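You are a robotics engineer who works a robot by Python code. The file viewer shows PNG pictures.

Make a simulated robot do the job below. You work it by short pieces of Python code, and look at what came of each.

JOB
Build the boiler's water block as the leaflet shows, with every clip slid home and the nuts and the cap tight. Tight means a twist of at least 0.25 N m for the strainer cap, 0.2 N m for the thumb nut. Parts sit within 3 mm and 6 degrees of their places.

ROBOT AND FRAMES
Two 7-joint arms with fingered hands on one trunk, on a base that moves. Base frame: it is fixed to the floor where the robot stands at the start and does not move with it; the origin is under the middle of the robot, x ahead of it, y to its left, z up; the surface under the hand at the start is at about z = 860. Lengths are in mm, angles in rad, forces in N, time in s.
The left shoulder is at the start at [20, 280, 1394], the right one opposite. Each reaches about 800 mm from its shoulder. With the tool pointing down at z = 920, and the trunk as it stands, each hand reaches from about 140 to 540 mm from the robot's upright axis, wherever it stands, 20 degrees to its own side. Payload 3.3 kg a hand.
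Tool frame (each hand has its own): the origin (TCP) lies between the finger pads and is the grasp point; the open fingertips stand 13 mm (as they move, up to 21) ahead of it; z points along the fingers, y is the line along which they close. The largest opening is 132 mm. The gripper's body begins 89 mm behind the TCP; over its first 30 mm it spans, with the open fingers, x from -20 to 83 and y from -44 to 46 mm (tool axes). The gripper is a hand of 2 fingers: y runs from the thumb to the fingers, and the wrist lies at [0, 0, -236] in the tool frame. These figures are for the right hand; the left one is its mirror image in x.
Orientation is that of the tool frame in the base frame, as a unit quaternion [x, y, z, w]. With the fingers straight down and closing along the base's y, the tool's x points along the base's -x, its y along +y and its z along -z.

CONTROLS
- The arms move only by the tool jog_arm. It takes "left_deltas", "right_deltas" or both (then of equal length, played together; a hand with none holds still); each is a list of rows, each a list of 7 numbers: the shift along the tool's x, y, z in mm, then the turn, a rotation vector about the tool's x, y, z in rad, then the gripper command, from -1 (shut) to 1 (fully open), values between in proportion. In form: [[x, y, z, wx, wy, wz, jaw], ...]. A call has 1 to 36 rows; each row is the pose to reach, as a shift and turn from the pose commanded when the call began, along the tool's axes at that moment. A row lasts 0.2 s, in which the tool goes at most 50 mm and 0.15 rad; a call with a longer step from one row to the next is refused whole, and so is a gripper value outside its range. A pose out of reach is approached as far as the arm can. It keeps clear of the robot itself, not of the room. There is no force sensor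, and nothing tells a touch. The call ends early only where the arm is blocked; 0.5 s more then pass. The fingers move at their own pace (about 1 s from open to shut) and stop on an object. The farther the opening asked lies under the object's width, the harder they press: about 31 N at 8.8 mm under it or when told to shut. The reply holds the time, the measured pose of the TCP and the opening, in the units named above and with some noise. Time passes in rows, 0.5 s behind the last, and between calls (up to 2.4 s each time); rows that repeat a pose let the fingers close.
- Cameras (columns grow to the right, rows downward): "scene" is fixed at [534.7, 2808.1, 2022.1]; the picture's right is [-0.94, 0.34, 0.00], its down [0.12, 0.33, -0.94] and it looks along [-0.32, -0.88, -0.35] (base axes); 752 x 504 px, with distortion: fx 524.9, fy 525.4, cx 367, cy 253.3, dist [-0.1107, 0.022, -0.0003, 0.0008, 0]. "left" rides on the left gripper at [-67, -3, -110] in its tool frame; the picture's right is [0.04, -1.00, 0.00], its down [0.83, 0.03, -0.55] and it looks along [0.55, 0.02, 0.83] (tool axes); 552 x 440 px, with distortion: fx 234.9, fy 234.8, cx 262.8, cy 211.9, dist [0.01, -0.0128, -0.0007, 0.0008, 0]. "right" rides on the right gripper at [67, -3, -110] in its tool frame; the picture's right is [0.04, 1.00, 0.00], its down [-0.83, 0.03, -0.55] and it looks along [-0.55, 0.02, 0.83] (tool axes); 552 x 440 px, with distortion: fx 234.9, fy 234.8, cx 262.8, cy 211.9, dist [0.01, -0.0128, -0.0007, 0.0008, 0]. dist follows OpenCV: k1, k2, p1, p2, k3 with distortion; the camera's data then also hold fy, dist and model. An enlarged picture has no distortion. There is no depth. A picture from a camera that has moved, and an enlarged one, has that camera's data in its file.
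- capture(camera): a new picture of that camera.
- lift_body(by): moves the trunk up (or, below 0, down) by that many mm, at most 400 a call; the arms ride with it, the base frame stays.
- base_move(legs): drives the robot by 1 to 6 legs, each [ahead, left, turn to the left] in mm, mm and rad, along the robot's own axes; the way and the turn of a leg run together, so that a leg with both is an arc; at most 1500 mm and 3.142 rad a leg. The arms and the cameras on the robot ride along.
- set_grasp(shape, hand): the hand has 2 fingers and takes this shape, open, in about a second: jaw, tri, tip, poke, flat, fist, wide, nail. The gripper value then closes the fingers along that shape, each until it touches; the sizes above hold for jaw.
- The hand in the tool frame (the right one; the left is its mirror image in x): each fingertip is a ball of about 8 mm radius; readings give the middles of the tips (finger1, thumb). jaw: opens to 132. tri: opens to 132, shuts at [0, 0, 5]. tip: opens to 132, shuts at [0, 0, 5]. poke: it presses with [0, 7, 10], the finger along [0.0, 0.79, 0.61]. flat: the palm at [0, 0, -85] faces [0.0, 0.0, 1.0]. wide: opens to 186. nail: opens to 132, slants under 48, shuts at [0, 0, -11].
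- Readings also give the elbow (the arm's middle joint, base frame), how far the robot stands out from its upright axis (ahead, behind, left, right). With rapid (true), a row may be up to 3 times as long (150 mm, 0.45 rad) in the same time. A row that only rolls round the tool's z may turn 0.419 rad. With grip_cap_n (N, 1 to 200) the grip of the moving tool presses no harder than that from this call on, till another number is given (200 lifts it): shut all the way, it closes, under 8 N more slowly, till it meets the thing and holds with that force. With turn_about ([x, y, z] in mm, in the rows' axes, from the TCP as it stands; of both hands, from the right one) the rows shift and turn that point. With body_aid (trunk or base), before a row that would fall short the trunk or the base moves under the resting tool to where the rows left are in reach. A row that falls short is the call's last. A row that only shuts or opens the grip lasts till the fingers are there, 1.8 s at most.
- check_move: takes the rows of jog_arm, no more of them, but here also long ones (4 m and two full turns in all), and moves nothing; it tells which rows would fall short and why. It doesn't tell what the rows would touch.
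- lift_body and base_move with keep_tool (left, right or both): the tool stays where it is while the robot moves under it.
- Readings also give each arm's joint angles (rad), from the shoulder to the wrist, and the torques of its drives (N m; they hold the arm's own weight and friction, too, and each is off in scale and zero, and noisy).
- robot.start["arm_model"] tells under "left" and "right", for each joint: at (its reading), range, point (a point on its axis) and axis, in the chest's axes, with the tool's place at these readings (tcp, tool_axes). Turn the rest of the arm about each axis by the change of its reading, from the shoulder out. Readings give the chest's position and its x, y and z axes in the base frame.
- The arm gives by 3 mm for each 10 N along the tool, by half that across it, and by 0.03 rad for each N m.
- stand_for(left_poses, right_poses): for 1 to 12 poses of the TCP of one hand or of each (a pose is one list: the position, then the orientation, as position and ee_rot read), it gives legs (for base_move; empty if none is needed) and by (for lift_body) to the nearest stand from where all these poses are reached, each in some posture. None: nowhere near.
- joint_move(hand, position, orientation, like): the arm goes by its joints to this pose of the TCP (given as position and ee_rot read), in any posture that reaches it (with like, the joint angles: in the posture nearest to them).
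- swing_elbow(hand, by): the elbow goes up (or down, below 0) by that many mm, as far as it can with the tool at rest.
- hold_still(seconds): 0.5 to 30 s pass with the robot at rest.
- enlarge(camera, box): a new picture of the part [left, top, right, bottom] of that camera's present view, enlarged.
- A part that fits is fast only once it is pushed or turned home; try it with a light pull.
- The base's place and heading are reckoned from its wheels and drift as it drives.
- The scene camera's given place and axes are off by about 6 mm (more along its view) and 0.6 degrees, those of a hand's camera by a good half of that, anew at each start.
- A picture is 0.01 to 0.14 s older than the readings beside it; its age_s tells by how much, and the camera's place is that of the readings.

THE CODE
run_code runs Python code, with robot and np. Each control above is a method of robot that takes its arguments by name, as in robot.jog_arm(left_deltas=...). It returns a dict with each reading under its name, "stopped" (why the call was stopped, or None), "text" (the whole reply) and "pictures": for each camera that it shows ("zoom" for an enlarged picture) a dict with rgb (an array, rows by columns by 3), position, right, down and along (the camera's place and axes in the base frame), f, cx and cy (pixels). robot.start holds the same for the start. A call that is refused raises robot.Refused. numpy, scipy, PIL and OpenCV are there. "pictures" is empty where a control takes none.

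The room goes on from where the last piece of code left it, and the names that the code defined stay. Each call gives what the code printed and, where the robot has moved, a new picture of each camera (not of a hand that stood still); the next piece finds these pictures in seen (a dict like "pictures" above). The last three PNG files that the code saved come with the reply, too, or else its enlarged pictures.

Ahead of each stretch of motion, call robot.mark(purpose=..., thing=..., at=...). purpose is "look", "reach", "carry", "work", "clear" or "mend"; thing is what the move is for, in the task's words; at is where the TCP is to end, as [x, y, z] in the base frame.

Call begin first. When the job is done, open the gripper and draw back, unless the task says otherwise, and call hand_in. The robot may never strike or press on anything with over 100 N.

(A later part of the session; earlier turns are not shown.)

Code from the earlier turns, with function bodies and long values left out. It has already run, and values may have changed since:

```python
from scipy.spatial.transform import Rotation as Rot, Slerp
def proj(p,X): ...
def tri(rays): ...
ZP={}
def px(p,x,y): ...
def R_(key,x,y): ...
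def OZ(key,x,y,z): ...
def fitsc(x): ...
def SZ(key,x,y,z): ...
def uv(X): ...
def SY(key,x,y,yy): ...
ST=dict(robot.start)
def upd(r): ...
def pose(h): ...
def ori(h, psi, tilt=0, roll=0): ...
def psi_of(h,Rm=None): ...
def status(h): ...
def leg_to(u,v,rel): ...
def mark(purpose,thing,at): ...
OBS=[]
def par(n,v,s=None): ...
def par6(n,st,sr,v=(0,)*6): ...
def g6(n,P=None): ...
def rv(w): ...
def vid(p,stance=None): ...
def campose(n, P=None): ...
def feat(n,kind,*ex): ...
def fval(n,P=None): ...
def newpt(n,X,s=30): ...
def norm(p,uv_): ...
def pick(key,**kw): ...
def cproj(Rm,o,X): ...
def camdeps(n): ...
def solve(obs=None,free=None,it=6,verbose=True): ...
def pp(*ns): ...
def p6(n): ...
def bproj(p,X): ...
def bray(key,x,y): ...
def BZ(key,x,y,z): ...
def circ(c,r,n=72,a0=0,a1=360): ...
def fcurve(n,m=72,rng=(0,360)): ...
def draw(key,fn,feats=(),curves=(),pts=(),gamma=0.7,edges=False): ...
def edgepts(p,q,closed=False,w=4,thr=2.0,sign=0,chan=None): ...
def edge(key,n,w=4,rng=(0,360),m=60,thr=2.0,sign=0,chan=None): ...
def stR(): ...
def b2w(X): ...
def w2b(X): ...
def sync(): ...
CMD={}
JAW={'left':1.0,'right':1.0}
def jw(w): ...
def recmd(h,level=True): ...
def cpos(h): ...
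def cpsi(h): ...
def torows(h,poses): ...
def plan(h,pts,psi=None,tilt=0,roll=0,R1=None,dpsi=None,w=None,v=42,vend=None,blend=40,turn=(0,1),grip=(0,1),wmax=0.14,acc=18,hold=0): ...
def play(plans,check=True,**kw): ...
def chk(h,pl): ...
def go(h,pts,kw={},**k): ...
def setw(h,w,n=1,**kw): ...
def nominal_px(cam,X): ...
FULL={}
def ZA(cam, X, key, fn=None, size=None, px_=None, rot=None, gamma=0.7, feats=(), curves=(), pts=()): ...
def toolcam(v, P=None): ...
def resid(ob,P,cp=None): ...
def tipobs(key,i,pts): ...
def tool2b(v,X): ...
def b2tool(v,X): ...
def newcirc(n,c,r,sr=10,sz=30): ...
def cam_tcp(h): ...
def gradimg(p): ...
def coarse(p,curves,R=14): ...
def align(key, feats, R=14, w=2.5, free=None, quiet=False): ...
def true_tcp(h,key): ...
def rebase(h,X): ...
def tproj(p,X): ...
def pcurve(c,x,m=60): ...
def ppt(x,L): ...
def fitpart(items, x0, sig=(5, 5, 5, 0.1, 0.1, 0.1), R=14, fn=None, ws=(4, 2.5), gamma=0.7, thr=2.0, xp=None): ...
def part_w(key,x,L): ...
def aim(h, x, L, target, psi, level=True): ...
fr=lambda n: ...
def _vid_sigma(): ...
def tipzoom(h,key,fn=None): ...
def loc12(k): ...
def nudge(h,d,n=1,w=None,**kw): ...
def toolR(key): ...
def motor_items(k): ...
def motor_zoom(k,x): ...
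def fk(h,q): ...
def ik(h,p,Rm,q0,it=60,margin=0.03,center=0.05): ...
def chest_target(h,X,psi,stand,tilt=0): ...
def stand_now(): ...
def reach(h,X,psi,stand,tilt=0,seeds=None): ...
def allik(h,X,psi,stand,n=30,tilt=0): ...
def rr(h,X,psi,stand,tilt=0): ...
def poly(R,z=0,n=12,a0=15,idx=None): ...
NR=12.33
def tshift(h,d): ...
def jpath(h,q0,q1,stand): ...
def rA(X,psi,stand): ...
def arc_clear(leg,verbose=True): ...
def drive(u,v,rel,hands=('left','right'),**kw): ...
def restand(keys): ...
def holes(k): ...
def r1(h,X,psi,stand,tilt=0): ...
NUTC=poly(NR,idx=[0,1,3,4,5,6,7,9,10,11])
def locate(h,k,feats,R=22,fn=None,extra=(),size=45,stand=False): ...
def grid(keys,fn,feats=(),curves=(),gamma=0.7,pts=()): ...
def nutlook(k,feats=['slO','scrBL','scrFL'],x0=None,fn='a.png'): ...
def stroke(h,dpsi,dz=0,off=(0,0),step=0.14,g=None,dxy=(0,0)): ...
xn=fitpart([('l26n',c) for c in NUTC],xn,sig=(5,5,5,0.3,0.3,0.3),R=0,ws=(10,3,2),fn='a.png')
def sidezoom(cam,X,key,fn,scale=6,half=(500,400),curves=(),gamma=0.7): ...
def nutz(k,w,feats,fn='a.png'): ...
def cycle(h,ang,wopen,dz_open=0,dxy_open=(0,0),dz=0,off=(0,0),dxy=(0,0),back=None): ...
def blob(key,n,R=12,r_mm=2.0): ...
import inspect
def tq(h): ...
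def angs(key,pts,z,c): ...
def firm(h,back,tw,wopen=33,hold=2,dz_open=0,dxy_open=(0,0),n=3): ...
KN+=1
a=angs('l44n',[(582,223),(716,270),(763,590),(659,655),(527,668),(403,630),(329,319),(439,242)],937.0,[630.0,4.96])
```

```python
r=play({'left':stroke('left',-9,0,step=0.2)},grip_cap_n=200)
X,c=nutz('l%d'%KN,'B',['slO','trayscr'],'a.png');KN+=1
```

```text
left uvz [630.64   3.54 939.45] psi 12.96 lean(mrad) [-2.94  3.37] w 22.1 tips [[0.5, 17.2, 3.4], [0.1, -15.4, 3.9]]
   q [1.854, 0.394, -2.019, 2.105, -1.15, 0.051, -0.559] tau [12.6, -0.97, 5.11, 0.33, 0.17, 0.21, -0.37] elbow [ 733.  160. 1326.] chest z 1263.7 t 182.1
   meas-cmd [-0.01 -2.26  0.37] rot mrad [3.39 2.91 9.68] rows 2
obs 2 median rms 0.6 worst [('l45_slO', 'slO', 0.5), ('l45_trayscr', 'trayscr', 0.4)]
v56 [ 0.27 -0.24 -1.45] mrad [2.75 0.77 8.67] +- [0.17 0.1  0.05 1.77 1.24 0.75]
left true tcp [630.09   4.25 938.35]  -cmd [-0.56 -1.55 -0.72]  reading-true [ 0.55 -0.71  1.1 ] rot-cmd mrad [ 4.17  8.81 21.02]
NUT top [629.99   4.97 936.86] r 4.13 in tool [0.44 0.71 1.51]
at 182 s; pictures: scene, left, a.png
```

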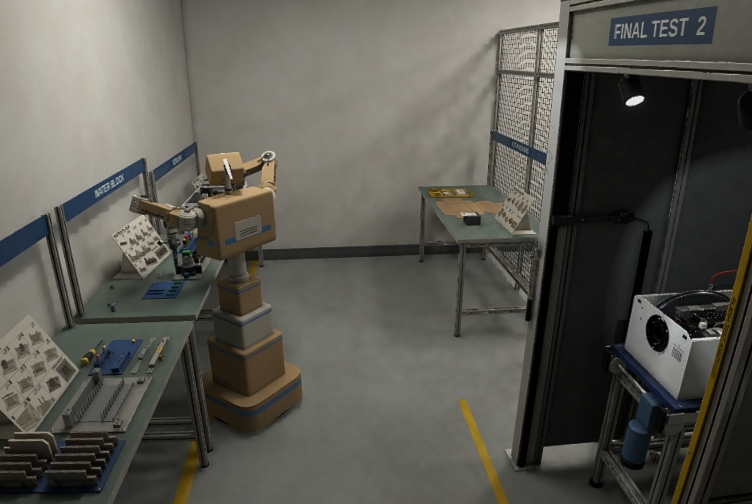

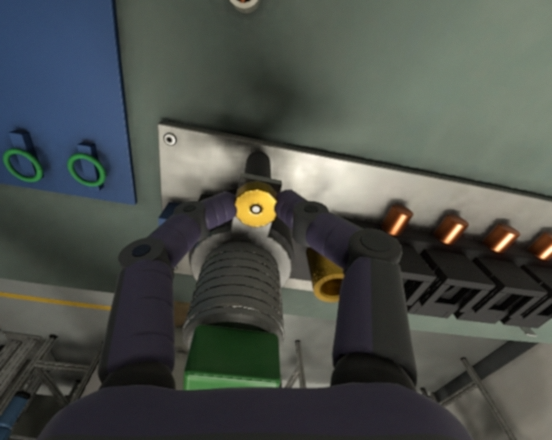

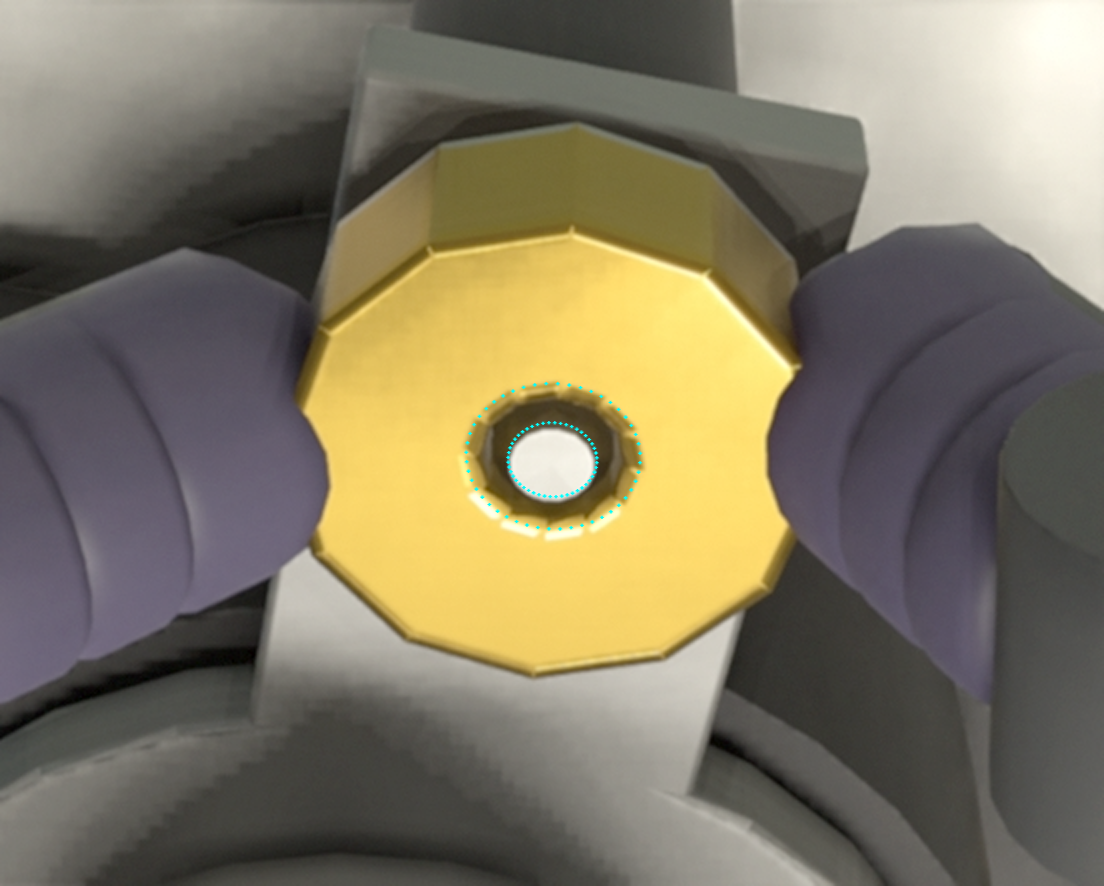

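```python
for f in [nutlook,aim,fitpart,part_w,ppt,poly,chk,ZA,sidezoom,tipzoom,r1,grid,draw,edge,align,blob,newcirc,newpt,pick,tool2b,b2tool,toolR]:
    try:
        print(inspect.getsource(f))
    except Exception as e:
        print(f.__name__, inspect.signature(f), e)
print(list(ZP.keys()))
print(fval('nut1'))
```

```text
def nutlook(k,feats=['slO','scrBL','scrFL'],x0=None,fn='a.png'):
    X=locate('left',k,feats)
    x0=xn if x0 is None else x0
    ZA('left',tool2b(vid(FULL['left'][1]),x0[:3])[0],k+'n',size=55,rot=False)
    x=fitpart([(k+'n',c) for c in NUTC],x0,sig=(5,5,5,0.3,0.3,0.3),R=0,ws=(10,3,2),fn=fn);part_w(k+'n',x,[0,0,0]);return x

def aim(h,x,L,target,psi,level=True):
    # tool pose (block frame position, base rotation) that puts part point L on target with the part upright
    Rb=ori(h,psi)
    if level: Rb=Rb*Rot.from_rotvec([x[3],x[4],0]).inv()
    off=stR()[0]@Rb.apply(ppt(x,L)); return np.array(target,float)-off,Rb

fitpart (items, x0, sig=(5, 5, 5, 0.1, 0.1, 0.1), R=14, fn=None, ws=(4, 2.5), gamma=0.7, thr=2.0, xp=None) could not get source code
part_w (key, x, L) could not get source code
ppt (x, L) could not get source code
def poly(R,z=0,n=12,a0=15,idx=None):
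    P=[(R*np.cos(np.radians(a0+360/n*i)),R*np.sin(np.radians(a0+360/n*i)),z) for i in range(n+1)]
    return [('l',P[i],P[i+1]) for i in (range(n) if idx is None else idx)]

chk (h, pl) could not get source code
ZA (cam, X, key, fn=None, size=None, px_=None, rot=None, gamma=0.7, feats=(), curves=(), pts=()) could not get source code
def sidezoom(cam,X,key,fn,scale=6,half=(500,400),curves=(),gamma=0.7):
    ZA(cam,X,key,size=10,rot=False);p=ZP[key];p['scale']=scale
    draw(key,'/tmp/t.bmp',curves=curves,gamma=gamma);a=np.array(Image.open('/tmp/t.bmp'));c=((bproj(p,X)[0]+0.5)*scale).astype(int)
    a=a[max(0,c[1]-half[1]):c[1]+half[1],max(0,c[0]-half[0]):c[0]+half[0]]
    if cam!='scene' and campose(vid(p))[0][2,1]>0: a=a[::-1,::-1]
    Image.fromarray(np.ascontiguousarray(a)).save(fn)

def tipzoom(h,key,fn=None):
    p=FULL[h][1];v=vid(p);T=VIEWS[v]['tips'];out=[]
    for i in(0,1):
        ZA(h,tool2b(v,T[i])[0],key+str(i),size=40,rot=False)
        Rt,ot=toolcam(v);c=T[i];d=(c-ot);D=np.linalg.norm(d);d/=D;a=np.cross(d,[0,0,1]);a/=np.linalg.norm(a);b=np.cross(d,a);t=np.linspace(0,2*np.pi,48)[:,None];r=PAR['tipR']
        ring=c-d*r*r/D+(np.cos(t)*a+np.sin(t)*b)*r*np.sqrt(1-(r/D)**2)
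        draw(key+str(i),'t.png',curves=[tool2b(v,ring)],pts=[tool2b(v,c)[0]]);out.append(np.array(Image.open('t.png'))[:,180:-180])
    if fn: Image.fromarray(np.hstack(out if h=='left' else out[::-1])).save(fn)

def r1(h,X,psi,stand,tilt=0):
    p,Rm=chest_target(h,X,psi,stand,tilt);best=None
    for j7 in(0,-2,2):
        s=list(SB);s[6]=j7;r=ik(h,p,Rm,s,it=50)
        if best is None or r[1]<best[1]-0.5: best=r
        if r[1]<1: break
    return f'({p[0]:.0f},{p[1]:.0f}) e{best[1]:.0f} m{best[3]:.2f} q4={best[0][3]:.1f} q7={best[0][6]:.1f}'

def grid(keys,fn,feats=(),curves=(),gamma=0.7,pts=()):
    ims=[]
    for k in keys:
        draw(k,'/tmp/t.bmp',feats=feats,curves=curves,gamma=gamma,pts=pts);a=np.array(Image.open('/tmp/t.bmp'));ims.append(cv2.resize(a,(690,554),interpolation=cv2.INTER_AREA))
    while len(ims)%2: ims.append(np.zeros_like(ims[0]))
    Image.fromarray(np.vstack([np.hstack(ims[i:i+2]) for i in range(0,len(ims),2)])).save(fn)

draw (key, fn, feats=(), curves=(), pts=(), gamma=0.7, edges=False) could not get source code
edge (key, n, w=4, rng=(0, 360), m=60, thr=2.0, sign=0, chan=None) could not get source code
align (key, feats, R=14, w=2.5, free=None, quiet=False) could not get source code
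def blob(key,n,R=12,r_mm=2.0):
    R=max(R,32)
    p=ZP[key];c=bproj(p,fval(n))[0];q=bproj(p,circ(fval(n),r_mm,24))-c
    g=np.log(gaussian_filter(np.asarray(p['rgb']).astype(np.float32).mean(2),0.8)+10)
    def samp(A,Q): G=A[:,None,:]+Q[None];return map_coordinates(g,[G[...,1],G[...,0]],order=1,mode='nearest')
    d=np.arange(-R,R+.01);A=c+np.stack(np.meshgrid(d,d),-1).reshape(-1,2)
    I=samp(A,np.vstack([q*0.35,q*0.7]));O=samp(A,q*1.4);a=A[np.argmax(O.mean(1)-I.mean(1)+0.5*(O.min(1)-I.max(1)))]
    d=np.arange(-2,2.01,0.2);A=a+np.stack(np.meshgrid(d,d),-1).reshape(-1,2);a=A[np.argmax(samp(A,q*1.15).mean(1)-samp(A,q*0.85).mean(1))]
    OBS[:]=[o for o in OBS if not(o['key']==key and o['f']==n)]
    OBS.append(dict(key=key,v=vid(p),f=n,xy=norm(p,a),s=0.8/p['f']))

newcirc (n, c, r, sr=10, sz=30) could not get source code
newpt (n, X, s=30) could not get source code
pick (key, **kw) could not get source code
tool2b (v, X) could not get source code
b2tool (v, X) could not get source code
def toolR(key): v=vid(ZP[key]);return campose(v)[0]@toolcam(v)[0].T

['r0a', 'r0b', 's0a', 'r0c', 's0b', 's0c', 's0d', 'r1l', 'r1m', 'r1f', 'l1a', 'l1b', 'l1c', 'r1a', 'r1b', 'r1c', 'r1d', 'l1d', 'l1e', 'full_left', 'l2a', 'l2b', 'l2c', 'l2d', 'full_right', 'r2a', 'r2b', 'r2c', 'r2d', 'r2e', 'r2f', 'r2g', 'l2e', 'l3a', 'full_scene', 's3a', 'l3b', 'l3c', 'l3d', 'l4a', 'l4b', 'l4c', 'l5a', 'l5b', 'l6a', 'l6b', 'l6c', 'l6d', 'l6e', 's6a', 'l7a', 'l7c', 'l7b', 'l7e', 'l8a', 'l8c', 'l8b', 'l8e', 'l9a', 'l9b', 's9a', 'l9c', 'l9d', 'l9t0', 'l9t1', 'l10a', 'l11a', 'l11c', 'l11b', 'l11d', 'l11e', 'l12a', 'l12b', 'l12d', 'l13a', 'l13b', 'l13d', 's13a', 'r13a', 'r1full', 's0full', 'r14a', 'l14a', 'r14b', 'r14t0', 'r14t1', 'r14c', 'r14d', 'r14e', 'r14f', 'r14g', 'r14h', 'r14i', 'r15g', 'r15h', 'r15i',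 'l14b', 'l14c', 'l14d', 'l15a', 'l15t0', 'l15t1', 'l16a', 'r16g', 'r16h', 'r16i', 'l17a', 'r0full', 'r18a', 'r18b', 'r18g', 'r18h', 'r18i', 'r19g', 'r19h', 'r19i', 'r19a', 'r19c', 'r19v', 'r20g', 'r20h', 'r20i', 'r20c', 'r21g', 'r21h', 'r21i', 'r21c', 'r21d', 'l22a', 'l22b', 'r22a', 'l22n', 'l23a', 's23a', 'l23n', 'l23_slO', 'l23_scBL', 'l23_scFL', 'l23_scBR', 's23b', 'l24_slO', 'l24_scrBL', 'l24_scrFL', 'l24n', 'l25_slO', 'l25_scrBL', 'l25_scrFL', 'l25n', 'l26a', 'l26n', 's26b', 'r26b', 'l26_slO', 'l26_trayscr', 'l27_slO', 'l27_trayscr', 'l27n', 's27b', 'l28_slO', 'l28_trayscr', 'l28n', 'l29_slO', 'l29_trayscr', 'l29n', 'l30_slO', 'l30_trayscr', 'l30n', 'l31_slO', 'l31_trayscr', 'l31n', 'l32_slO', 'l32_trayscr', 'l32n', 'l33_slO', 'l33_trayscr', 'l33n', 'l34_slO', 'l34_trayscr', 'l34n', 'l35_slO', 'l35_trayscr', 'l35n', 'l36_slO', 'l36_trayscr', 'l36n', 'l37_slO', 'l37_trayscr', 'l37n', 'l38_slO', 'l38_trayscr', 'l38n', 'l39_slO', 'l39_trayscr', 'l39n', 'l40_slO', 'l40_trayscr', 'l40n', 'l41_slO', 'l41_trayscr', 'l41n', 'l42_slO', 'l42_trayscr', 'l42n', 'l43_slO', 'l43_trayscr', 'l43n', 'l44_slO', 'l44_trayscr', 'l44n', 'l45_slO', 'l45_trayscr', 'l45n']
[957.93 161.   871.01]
at 182 s; pictures: none, as the robot has not moved
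```

```python
print([(o['key'],o['f']) for o in OBS if o['f'] in('nut1','valve','nut2')])
print(stand_now())
for ps in (-45,-15,0,15,45,75):
    try:
        print(ps,r1('left',[958,161,875],ps,stand_now()),r1('left',[958,161,915],ps,stand_now()))
    except Exception as e: print(e)
for ps in (0,30,60):
    pl=plan('left',[[630,5,975],[958,161,940],[958,161,875]],psi=ps,w=42)
    print(ps,len(pl));chk('left',pl)
```

```text
[('r1b', 'valve'), ('r0c', 'nut1'), ('r0c', 'valve'), ('s0b', 'nut1'), ('s0b', 'valve'), ('l14a', 'nut2'), ('s9a', 'nut2'), ('s9a', 'nut1'), ('s0b', 'nut2'), ('s13a', 'nut2')]
(np.float64(266.73182344496547), np.float64(63.625003062861516), np.float64(-39.4715828529689), 1263.7)
-45 (468,520) e0 m0.03 q4=0.5 q7=-2.9 (468,520) e0 m0.03 q4=0.6 q7=-3.0
-15 (468,520) e0 m0.05 q4=0.5 q7=-2.4 (468,520) e0 m0.08 q4=0.6 q7=-2.5
0 (468,520) e0 m0.06 q4=0.5 q7=-2.2 (468,520) e0 m0.10 q4=0.6 q7=-2.3
15 (468,520) e0 m0.07 q4=0.5 q7=-2.0 (468,520) e0 m0.12 q4=0.5 q7=-2.0
45 (468,520) e0 m0.08 q4=0.4 q7=-1.4 (468,520) e0 m0.13 q4=0.5 q7=-1.5
75 (468,520) e0 m0.08 q4=0.4 q7=-0.9 (468,520) e0 m0.14 q4=0.5 q7=-1.0
0 13
every row is in reach
left fingertips at the last pose, as now bent (base frame): [[972.0, -87.0, 871.0], [963.0, -119.0, 871.0]]
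30 13
every row is in reach
left fingertips at the last pose, as now bent (base frame): [[963.0, -86.0, 871.0], [971.0, -119.0, 871.0]]
60 13
every row is in reach
left fingertips at the last pose, as now bent (base frame): [[955.0, -91.0, 871.0], [978.0, -115.0, 871.0]]
at 182 s; pictures: scene
```

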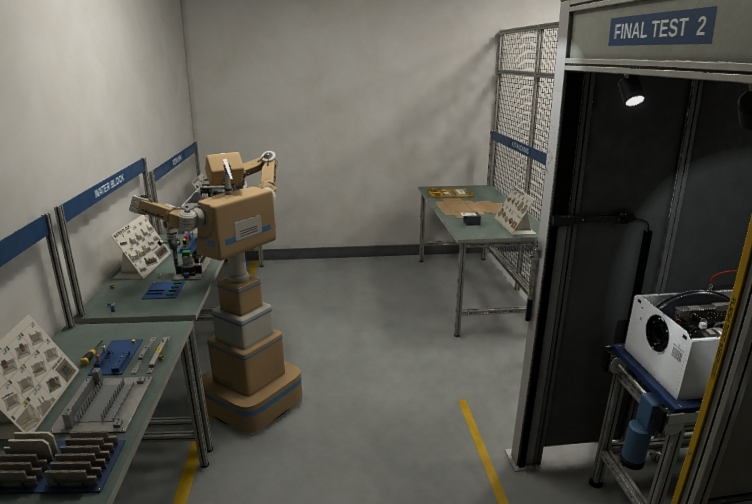

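```python
rebase('left',[630.3,5.0,938.8])
mark('reach','second thumb nut',[958,161,875])
p0,R0=CMD['left']
pre=[(p0,R0,jw(36)),(p0,R0,jw(40))]
JAW['left']=jw(40)
pl=pre+plan('left',[[634,6,975],[730,100,980],[950,160,935],[958,161,905]],psi=30,w=42,turn=(0.2,0.9))
print(len(pl));r=play({'left':pl},grip_cap_n=8)
ZA('left',[958,161,871],'l46n','a.png',size=60,rot=False,pts=[fval('nut1')])
```

```text
15
left uvz [958.02 159.35 904.55] psi 30.06 lean(mrad) [-4.19  4.74] w 42.9 tips [[0.2, 29.0, 5.1], [-0.1, -29.0, 4.3]]
   q [1.642, 0.625, -2.295, 0.663, -1.141, 0.557, -1.782] tau [14.67, -0.82, 2.2, -2.05, -0.05, 0.06, 0.0] elbow [ 755.  224. 1258.] chest z 1261.4 t 187.0
   meas-cmd [ 0.02 -1.65 -0.45] rot mrad [4.74 4.18 0.99] rows 15
at 187 s; pictures: scene, left, a.png
```

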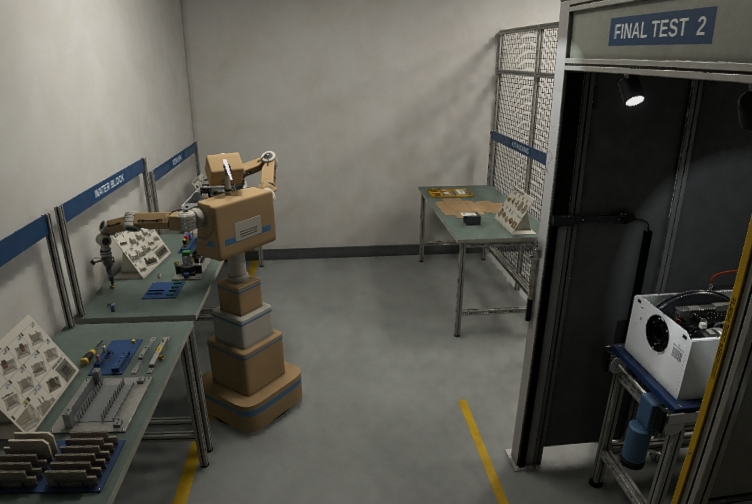

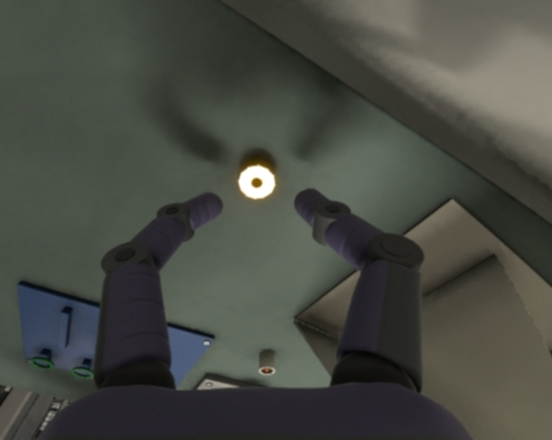

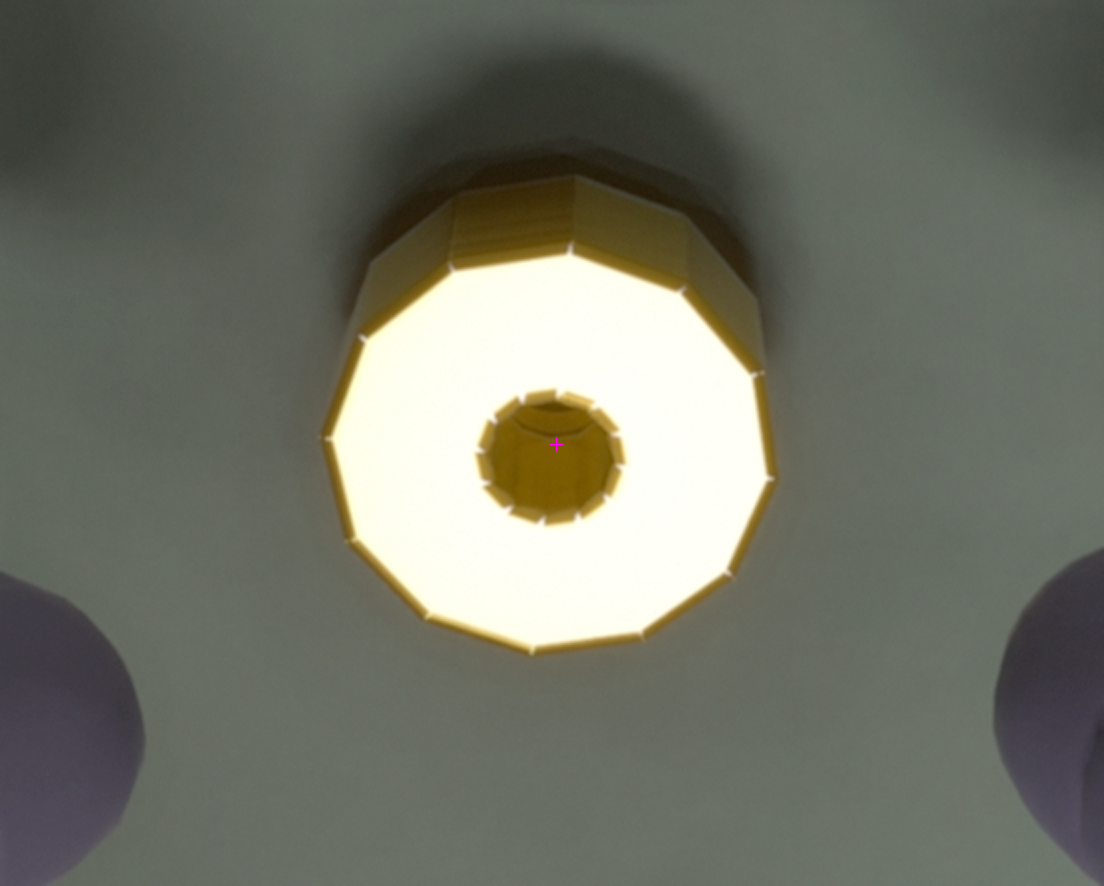

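```python
print(xn,NR,NUTC[:2])
v=vid(ZP['l46n']);c=b2tool(v,[957.93,161,871.3])[0];print(c)
a=angs('l46n',[(570,254),(680,293),(753,376),(768,479),(728,572),(641,632),(533,647),(430,613),(355,538),(332,439),(365,340),(453,271)],871.3,BZ('l46n',551,457,871.3));print(a.round(1),BZ('l46n',551,457,871.3))
best=None
for rz in (0,0.13,0.26,0.39):
    x=fitpart([('l46n',c_) for c_ in NUTC],np.r_[c,0,0,rz],sig=(5,5,5,0.01,0.01,0.3),R=20,ws=(10,3,2),fn='a.png');print(x)
part_w('l46n',x,[0,0,0])
```

```text
[-6.57 -0.28 -8.8  -0.08 -0.14  0.01] 12.33 [('l', (np.float64(11.909865438144212), np.float64(3.191238826114081), 0), (np.float64(8.718626612030132), np.float64(8.71862661203013), 0)), ('l', (np.float64(8.718626612030132), np.float64(8.71862661203013), 0), (np.float64(3.191238826114081), np.float64(11.909865438144212), 0))]
[-1.39  0.5  32.28]
[[ 22.2  12.2]
 [351.9  12.2]
 [321.7  12.3]
 [291.5  12.3]
 [261.9  12.5]
 [232.1  12.4]
 [202.2  12.4]
 [172.3  12.4]
 [142.4  12.4]
 [112.7  12.3]
 [ 82.8  12.4]
 [ 52.7  12.3]] [957.21 160.97 871.3 ]
part in tool [-0.74  0.89 32.1 ] deg [ 0.28  0.03 -6.93] med res 0.08 [20, 20, 20, 20, 20, 20, 20, 20, 20, 20]
[-0.74  0.89 32.1   0.    0.   -0.12]
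part in tool [-1.19  0.85 31.16] deg [ 0.05 -0.05 11.49] med res 0.78 [10, 10, 11, 12, 12, 12, 12, 11, 11, 11]
[-1.19  0.85 31.16  0.   -0.    0.2 ]
part in tool [-0.67  0.89 32.25] deg [ 0.29  0.08 23.06] med res 0.11 [20, 20, 20, 20, 20, 20, 20, 20, 20, 20]
[-0.67  0.89 32.25  0.01  0.    0.4 ]
part in tool [-0.67  0.89 32.25] deg [ 0.29  0.08 23.06] med res 0.1 [20, 20, 20, 20, 20, 20, 20, 20, 20, 20]
[-0.67  0.89 32.25  0.01  0.    0.4 ]
point [957.11 160.98 871.33] axis lean deg (u,v) [0.09 0.13] x-dir 7.03
at 187 s; pictures: a.png
```

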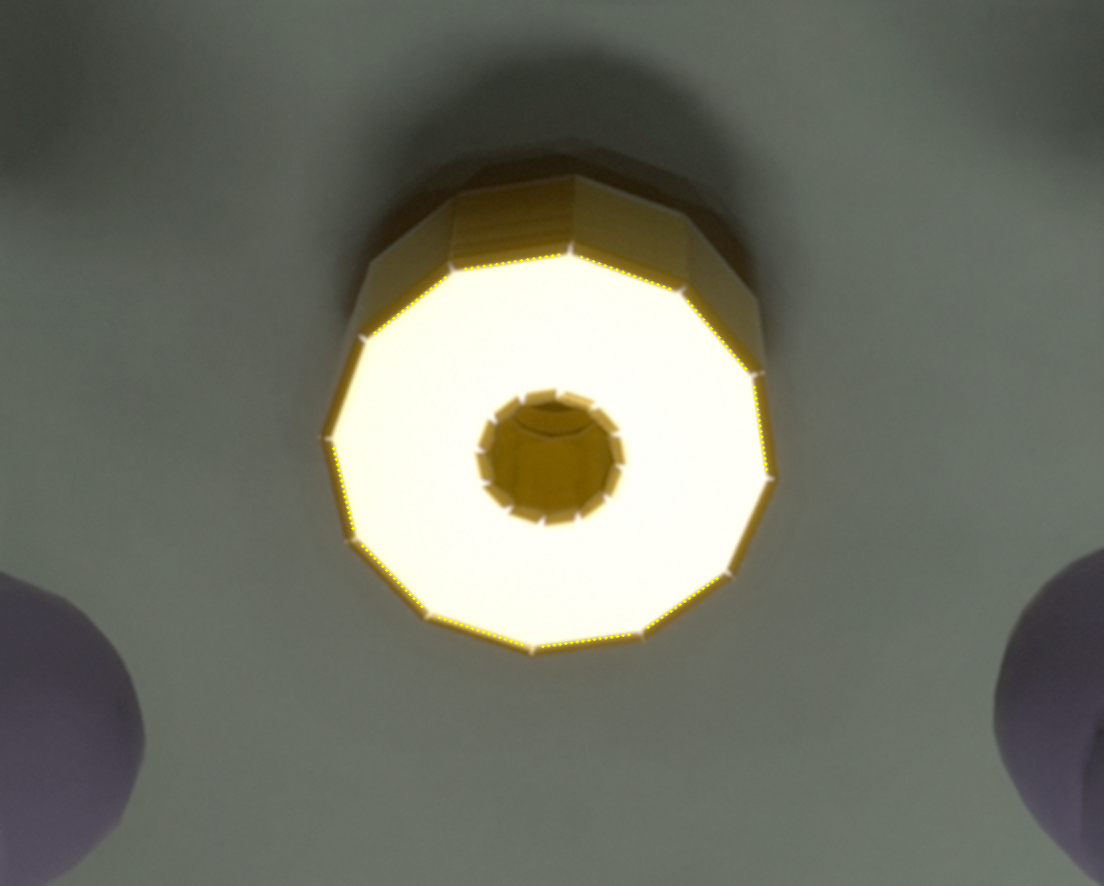

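```python
T=tshift('left',[-0.7,1.2,28.6]);print(T)
pl=plan('left',[T+[0,0,10],T],psi=37,w=35,v=14,turn=(0,0.7),grip=(0,0.7))
r=play({'left':pl},grip_cap_n=8)
v0=np.array([0,-0.3,3.6,0,0,0.0])
ZA('left',[957.5,161,871.3],'l47n',size=55,rot=False)
x=fitpart([('l47n',c_) for c_ in NUTC],v0,sig=(5,5,5,0.01,0.01,0.3),R=30,ws=(10,3,2),fn='a.png');print(x)
```

```text
[958.   162.41 876.4 ]
left uvz [957.25 162.38 876.86] psi 36.91 lean(mrad) [-4.47  0.01] w 33.0 tips [[0.1, 25.0, 5.9], [0.1, -26.1, 5.5]]
   q [1.55, 0.6, -2.276, 0.572, -1.1, 0.576, -1.682] tau [14.21, 0.79, 2.08, -1.98, -0.09, -0.11, 0.07] elbow [ 753.  216. 1237.] chest z 1261.4 t 188.2
   meas-cmd [-0.74 -0.04  0.46] rot mrad [ 0.    4.48 -1.5 ] rows 4
part in tool [ 1.09 -1.91  4.89] deg [ 0.26 -0.14  0.05] med res 0.11 [20, 20, 20, 19, 20, 20, 20, 20, 20, 20]
[ 1.09 -1.91  4.89  0.   -0.    0.  ]
at 188 s; pictures: scene, left, a.png
```

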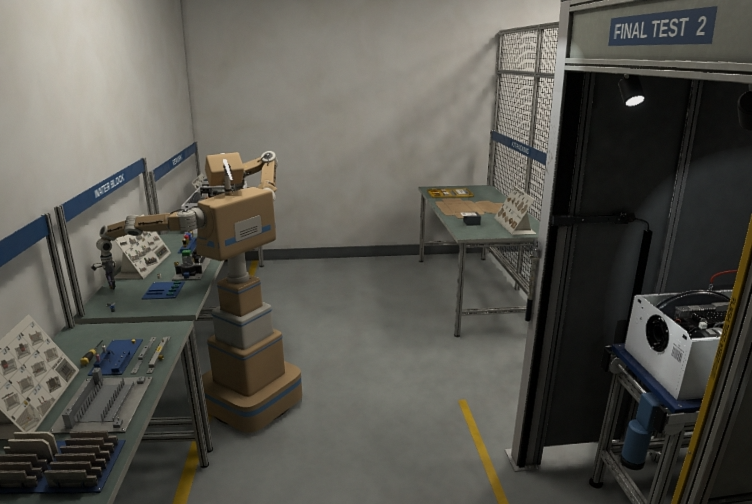

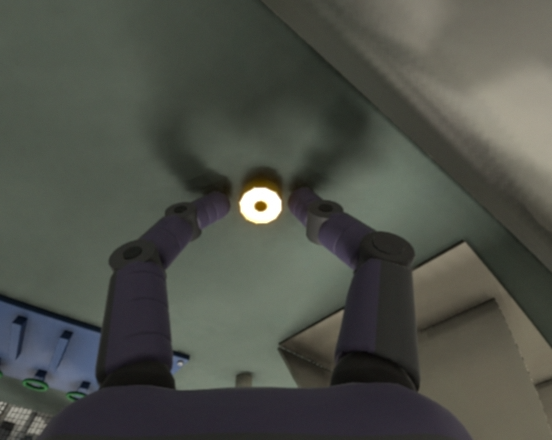

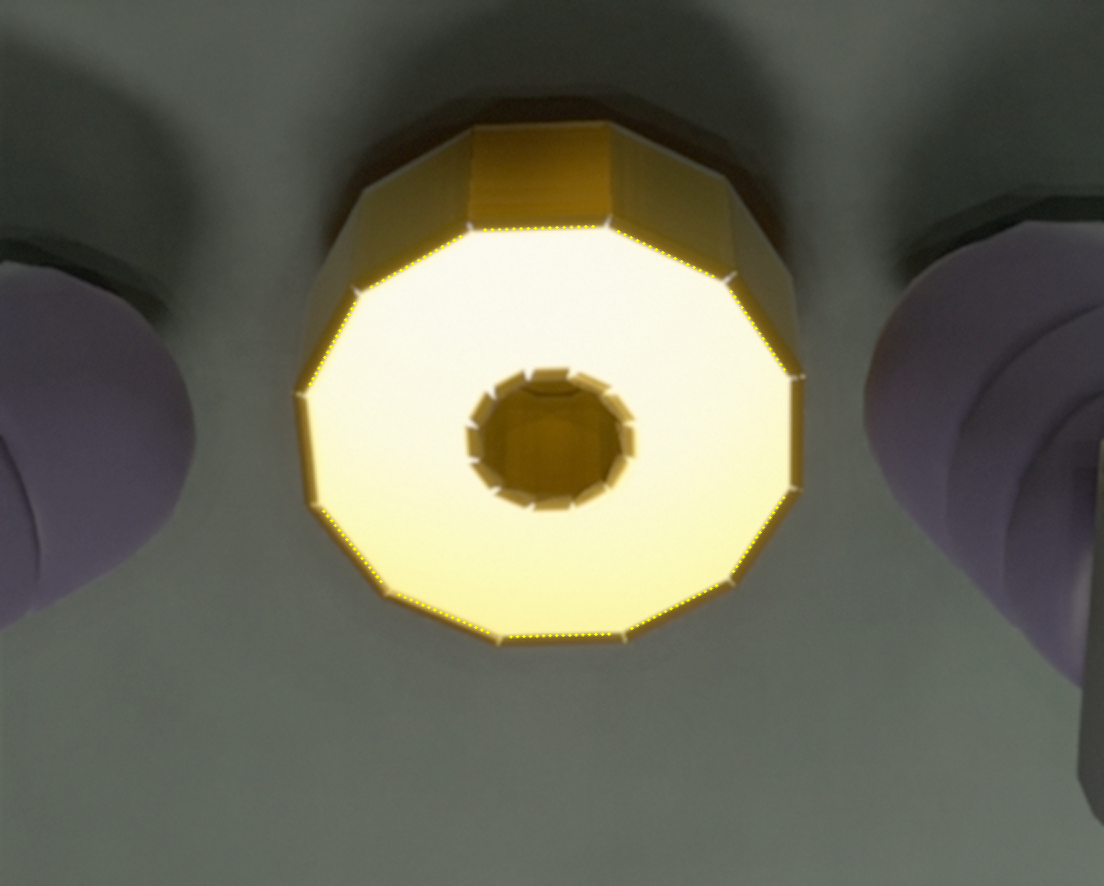

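```python
T=tshift('left',[1.05,-1.4,1.5])
r=nudge('left',T-cpos('left'),1)
ZA('left',[957.5,161,871.3],'l48n',size=55,rot=False)
x=fitpart([('l48n',c_) for c_ in NUTC],v0,sig=(5,5,5,0.01,0.01,0.3),R=30,ws=(10,3,2),fn='a.png');print(x)
```

```text
left uvz [958.14 159.3  874.75] psi 36.78 lean(mrad) [-3.58 -1.78] w 33.7 tips [[0.1, 25.0, 5.9], [0.1, -26.1, 5.5]]
   q [1.541, 0.583, -2.292, 0.548, -1.091, 0.597, -1.679] tau [13.97, 0.07, 1.58, -2.58, -0.05, -0.04, 0.02] elbow [ 754.  212. 1231.] chest z 1261.4 t 188.8
   meas-cmd [ 0.14 -1.36 -0.14] rot mrad [-1.79  3.58 -3.82] rows 1
part in tool [-0.12  0.52  3.57] deg [ 0.19 -0.14 -0.09] med res 0.12 [20, 20, 20, 20, 20, 20, 20, 20, 20, 20]
[-0.12  0.52  3.57  0.   -0.   -0.  ]
at 189 s; pictures: scene, a.png
```

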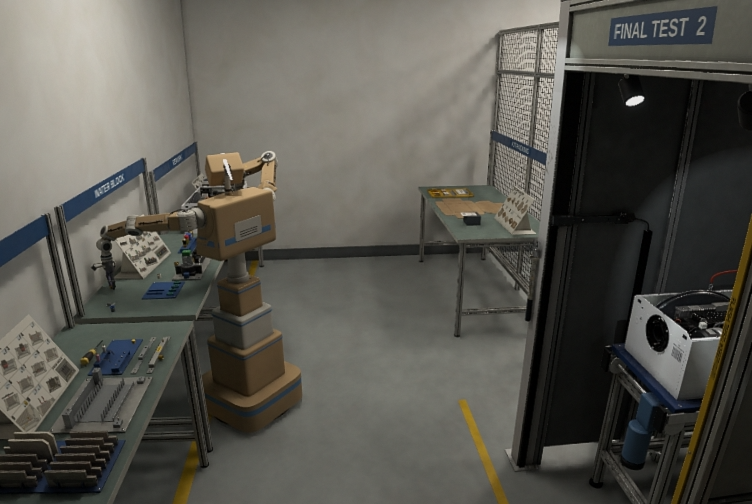

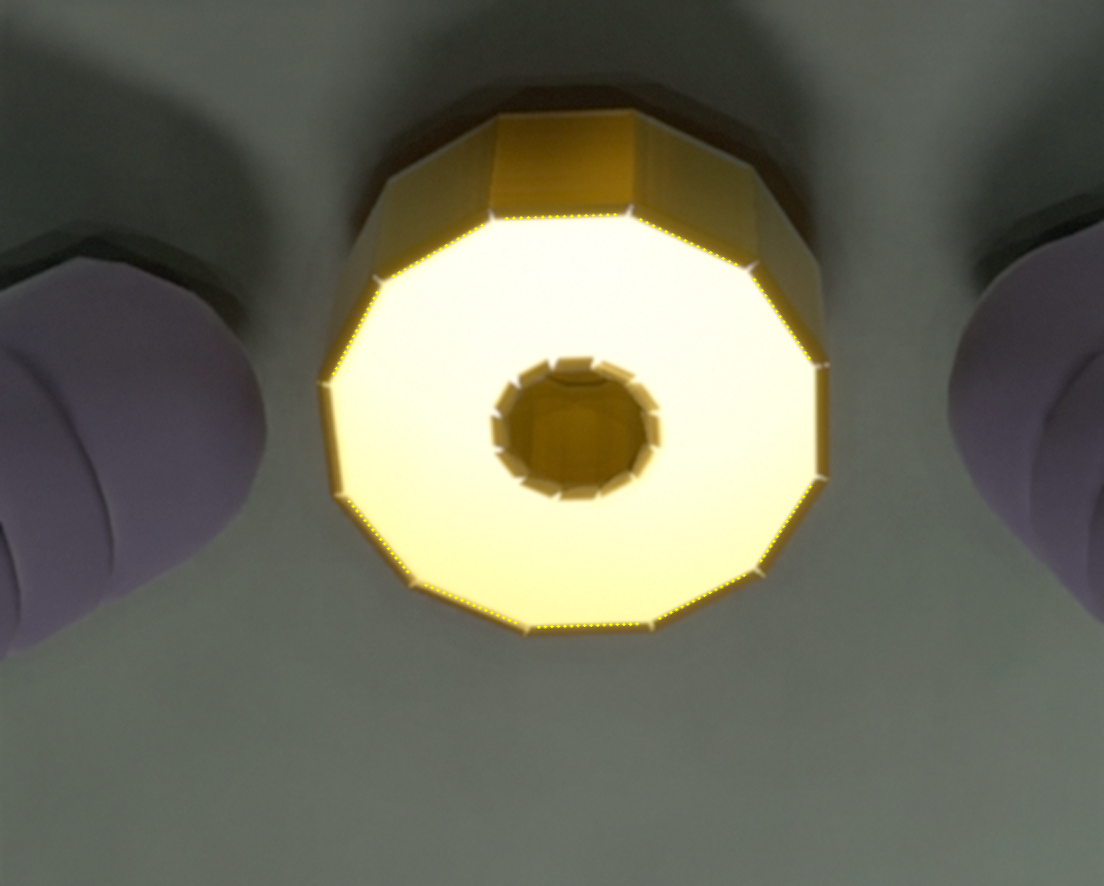

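```python
p0,R0=CMD['left']
r=play({'left':[(p0,R0,-1)]},grip_cap_n=8)
mark('carry','second thumb nut to the front stud',[498,5,945])
c0=cpos('left')
pl=plan('left',[c0+[0,0,25],[860,165,965],[610,125,978],[488,100,978],[482,40,976],[498,5,972]],psi=45,v=40,turn=(0.1,0.6))
print(len(pl));r=play({'left':pl},grip_cap_n=8)
ZA('left',[498,5,950],'l49n','a.png',size=70,rot=False,feats=['stF'])
```

```text
left uvz [958.18 159.52 874.55] psi 36.91 lean(mrad) [-2.68  0.9 ] w 22.1 tips [[0.6, 18.4, 4.9], [0.2, -19.1, 4.0]]
   q [1.541, 0.583, -2.292, 0.55, -1.091, 0.597, -1.679] tau [14.62, 0.26, 1.77, -2.14, -0.03, -0.04, 0.01] elbow [ 752.  212. 1234.] chest z 1261.4 t 190.2
   meas-cmd [ 0.18 -1.14 -0.34] rot mrad [ 0.9   2.69 -1.5 ] rows 1
18
left uvz [648.75 131.6  977.75] psi 44.43 lean(mrad) [-9.22  3.89] w 20.7 tips [[0.6, 18.4, 4.9], [0.4, -17.9, 3.3]]
   q [2.354, 0.641, -2.567, 2.512, -0.829, 0.033, -0.105] tau [8.82, -2.46, 3.04, -0.23, -0.13, 0.02, 0.0] elbow [ 717.  266. 1416.] chest z 1263.9 t 193.9
   meas-cmd [150.75 126.6    5.75] rot mrad [  3.84   9.24 -10.01] rows 18
at 194 s; pictures: scene, left, a.png
```

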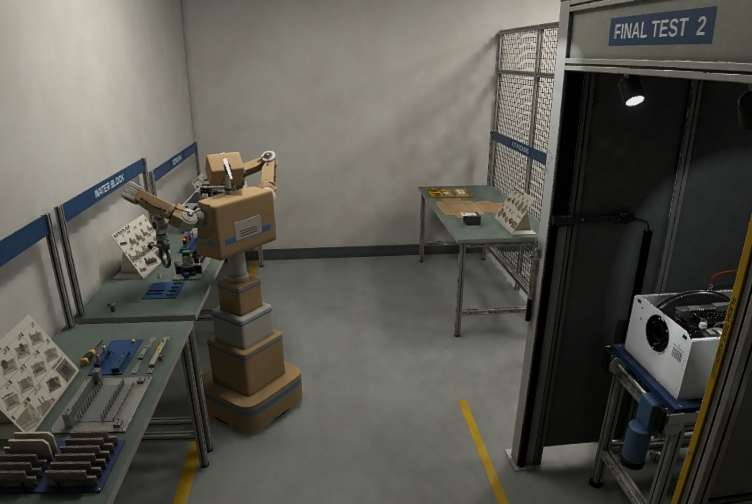

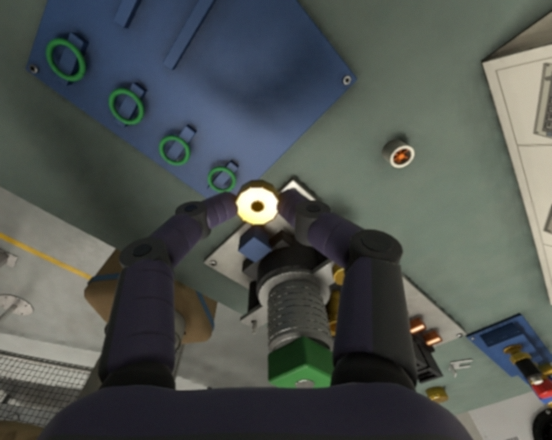

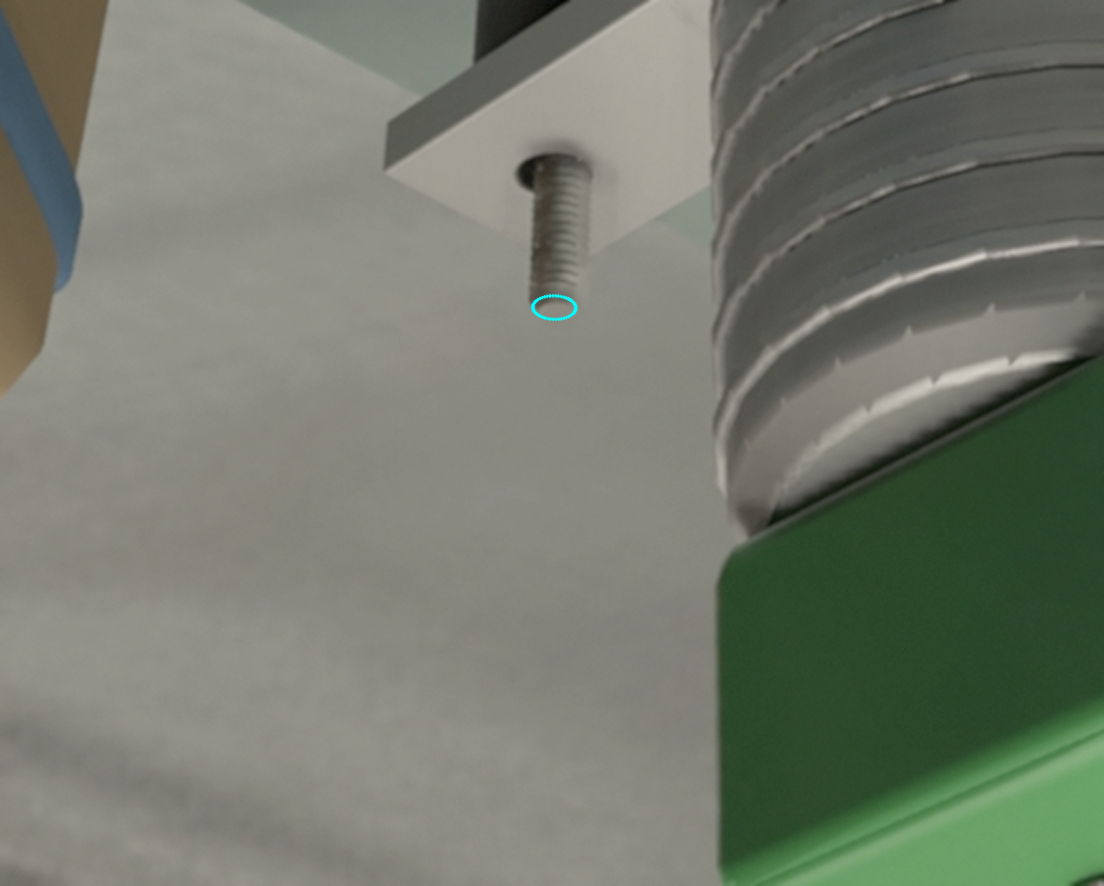

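```python
print(ST['stopped']);print(ST['text'][:400])
print(cpos('left'))
ZA('left',[564,5,985],'l49m','a.png',size=130,rot=False,curves=[circ([564,5,1006],30,40),circ([564,5,985],30,40)])
ZA('scene',[564,5,960],'s49m','b.png',size=260,curves=[circ([564,5,1006],30,40)])
```

```text
None
t: 193.9
left_position: [662.8, -44.8, 977.6]
left_ee_rot: [-0.245, 0.969, 0.004, -0.003]
left_width: 20.7
left_shape: jaw
left_fingertips: [[0.6, 18.4, 4.9], [0.4, -17.9, 3.3]]
left_joint angles: [2.354, 0.641, -2.567, 2.512, -0.829, 0.033, -0.105]
left_joint torques: [8.82, -2.46, 3.04, -0.23, -0.13, 0.02, 0.0]
left_elbow: [765.3, 66.2, 1415.5]
left hand out of reach, approached as far as the ar
[498.   5. 972.]
at 194 s; pictures: a.png, b.png
```

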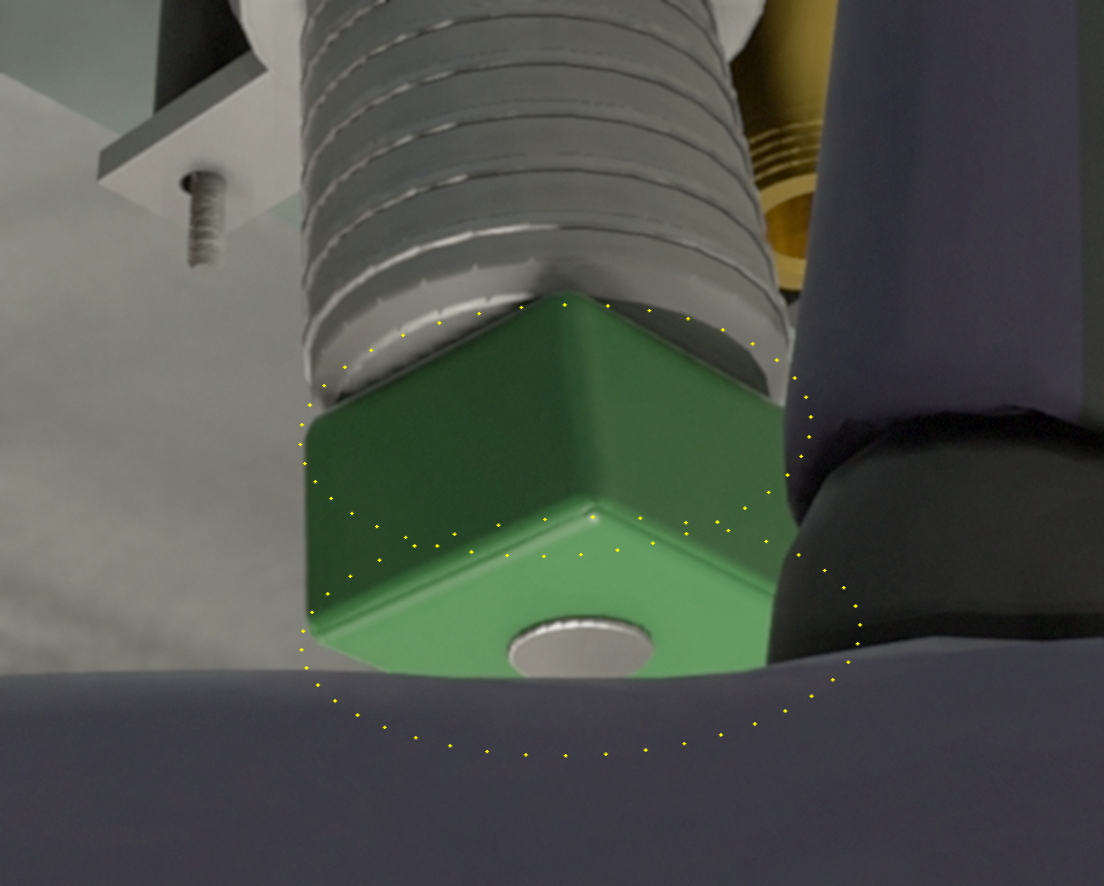

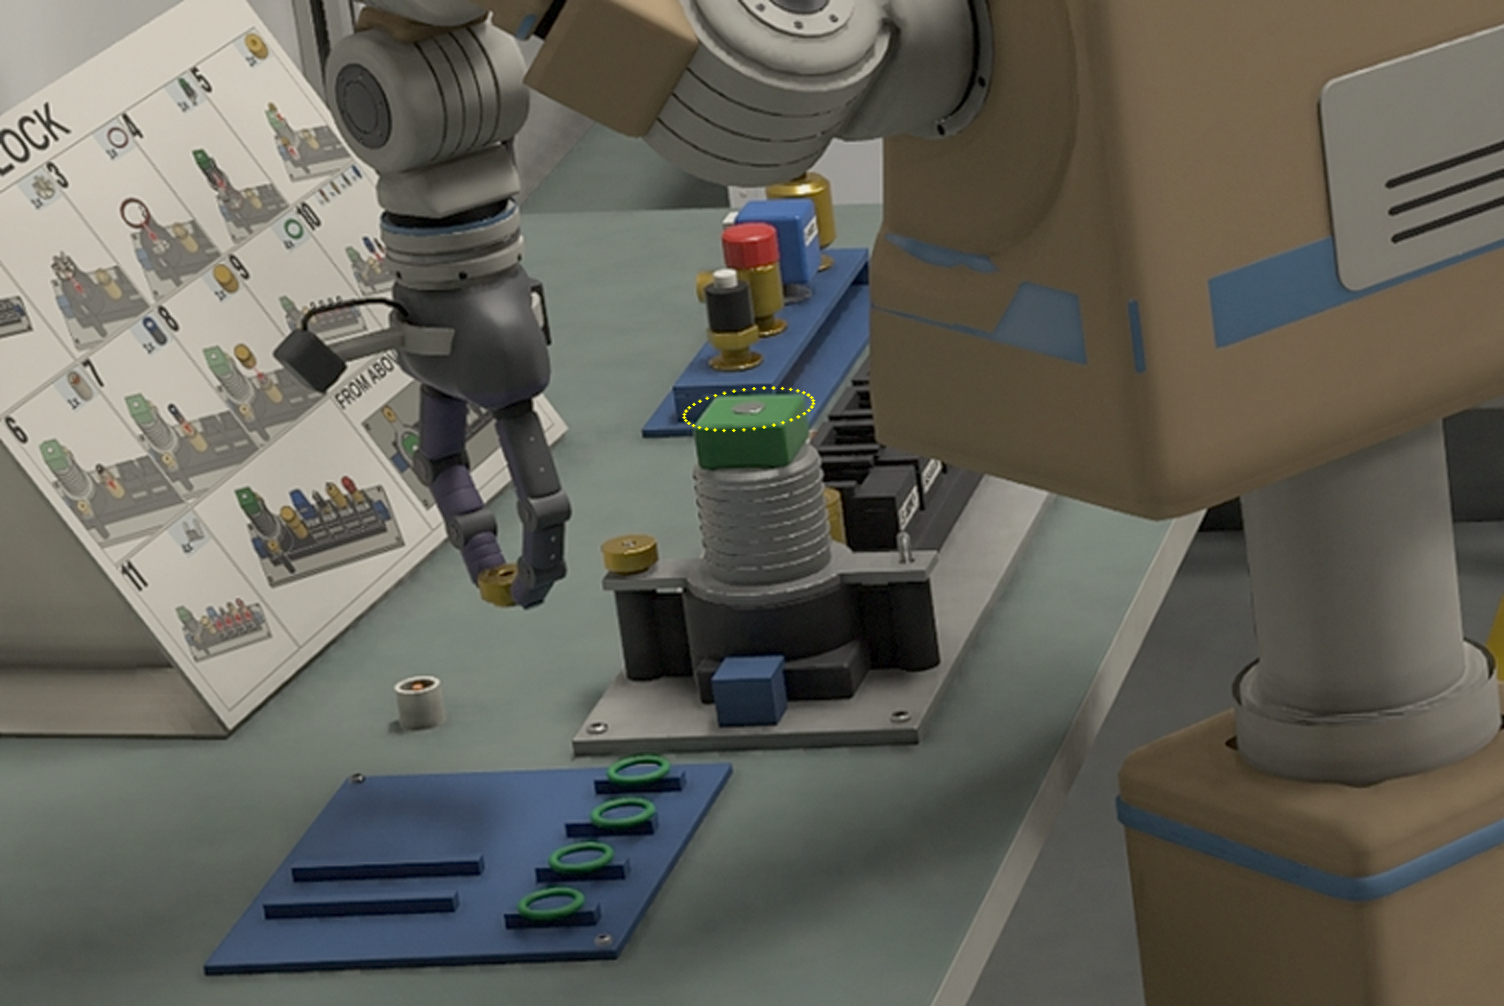

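```python
print(ST['text'][380:700])
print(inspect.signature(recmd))
recmd('left')
X=locate('left','l49',['trayscr','scrFL','stF'][:2]+['slO'][:0],fn=None)
print(cpos('left'),cpsi('left'),JAW)
xn=fitpart([( (ZA('left',tool2b(vid(FULL['left'][1]),[0,0,3.5])[0],'l49q',size=55,rot=False),'l49q')[1],c_) for c_ in NUTC[:1]]+[('l49q',c_) for c_ in NUTC[1:]],np.array([0,0,3.5,0,0,0.]),sig=(5,5,5,0.3,0.3,0.3),R=20,ws=(10,3,2),fn='a.png');part_w('l49q',xn,[0,0,0])
```

```text
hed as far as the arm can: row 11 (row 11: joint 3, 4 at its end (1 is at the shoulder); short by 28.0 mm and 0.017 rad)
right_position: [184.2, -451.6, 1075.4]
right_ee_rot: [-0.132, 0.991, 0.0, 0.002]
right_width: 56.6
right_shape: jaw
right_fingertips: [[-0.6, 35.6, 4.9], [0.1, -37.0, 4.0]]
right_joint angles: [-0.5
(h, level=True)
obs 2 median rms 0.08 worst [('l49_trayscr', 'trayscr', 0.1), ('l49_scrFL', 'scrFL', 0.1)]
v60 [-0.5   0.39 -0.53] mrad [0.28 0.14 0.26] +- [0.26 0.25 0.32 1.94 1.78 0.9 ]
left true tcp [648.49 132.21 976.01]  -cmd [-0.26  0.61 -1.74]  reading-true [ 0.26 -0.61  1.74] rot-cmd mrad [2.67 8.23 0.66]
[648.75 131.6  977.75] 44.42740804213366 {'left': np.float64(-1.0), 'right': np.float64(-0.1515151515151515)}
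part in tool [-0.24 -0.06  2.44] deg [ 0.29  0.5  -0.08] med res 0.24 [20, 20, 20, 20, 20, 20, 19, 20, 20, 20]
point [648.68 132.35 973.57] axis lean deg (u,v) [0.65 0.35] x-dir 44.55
at 194 s; pictures: a.png
```

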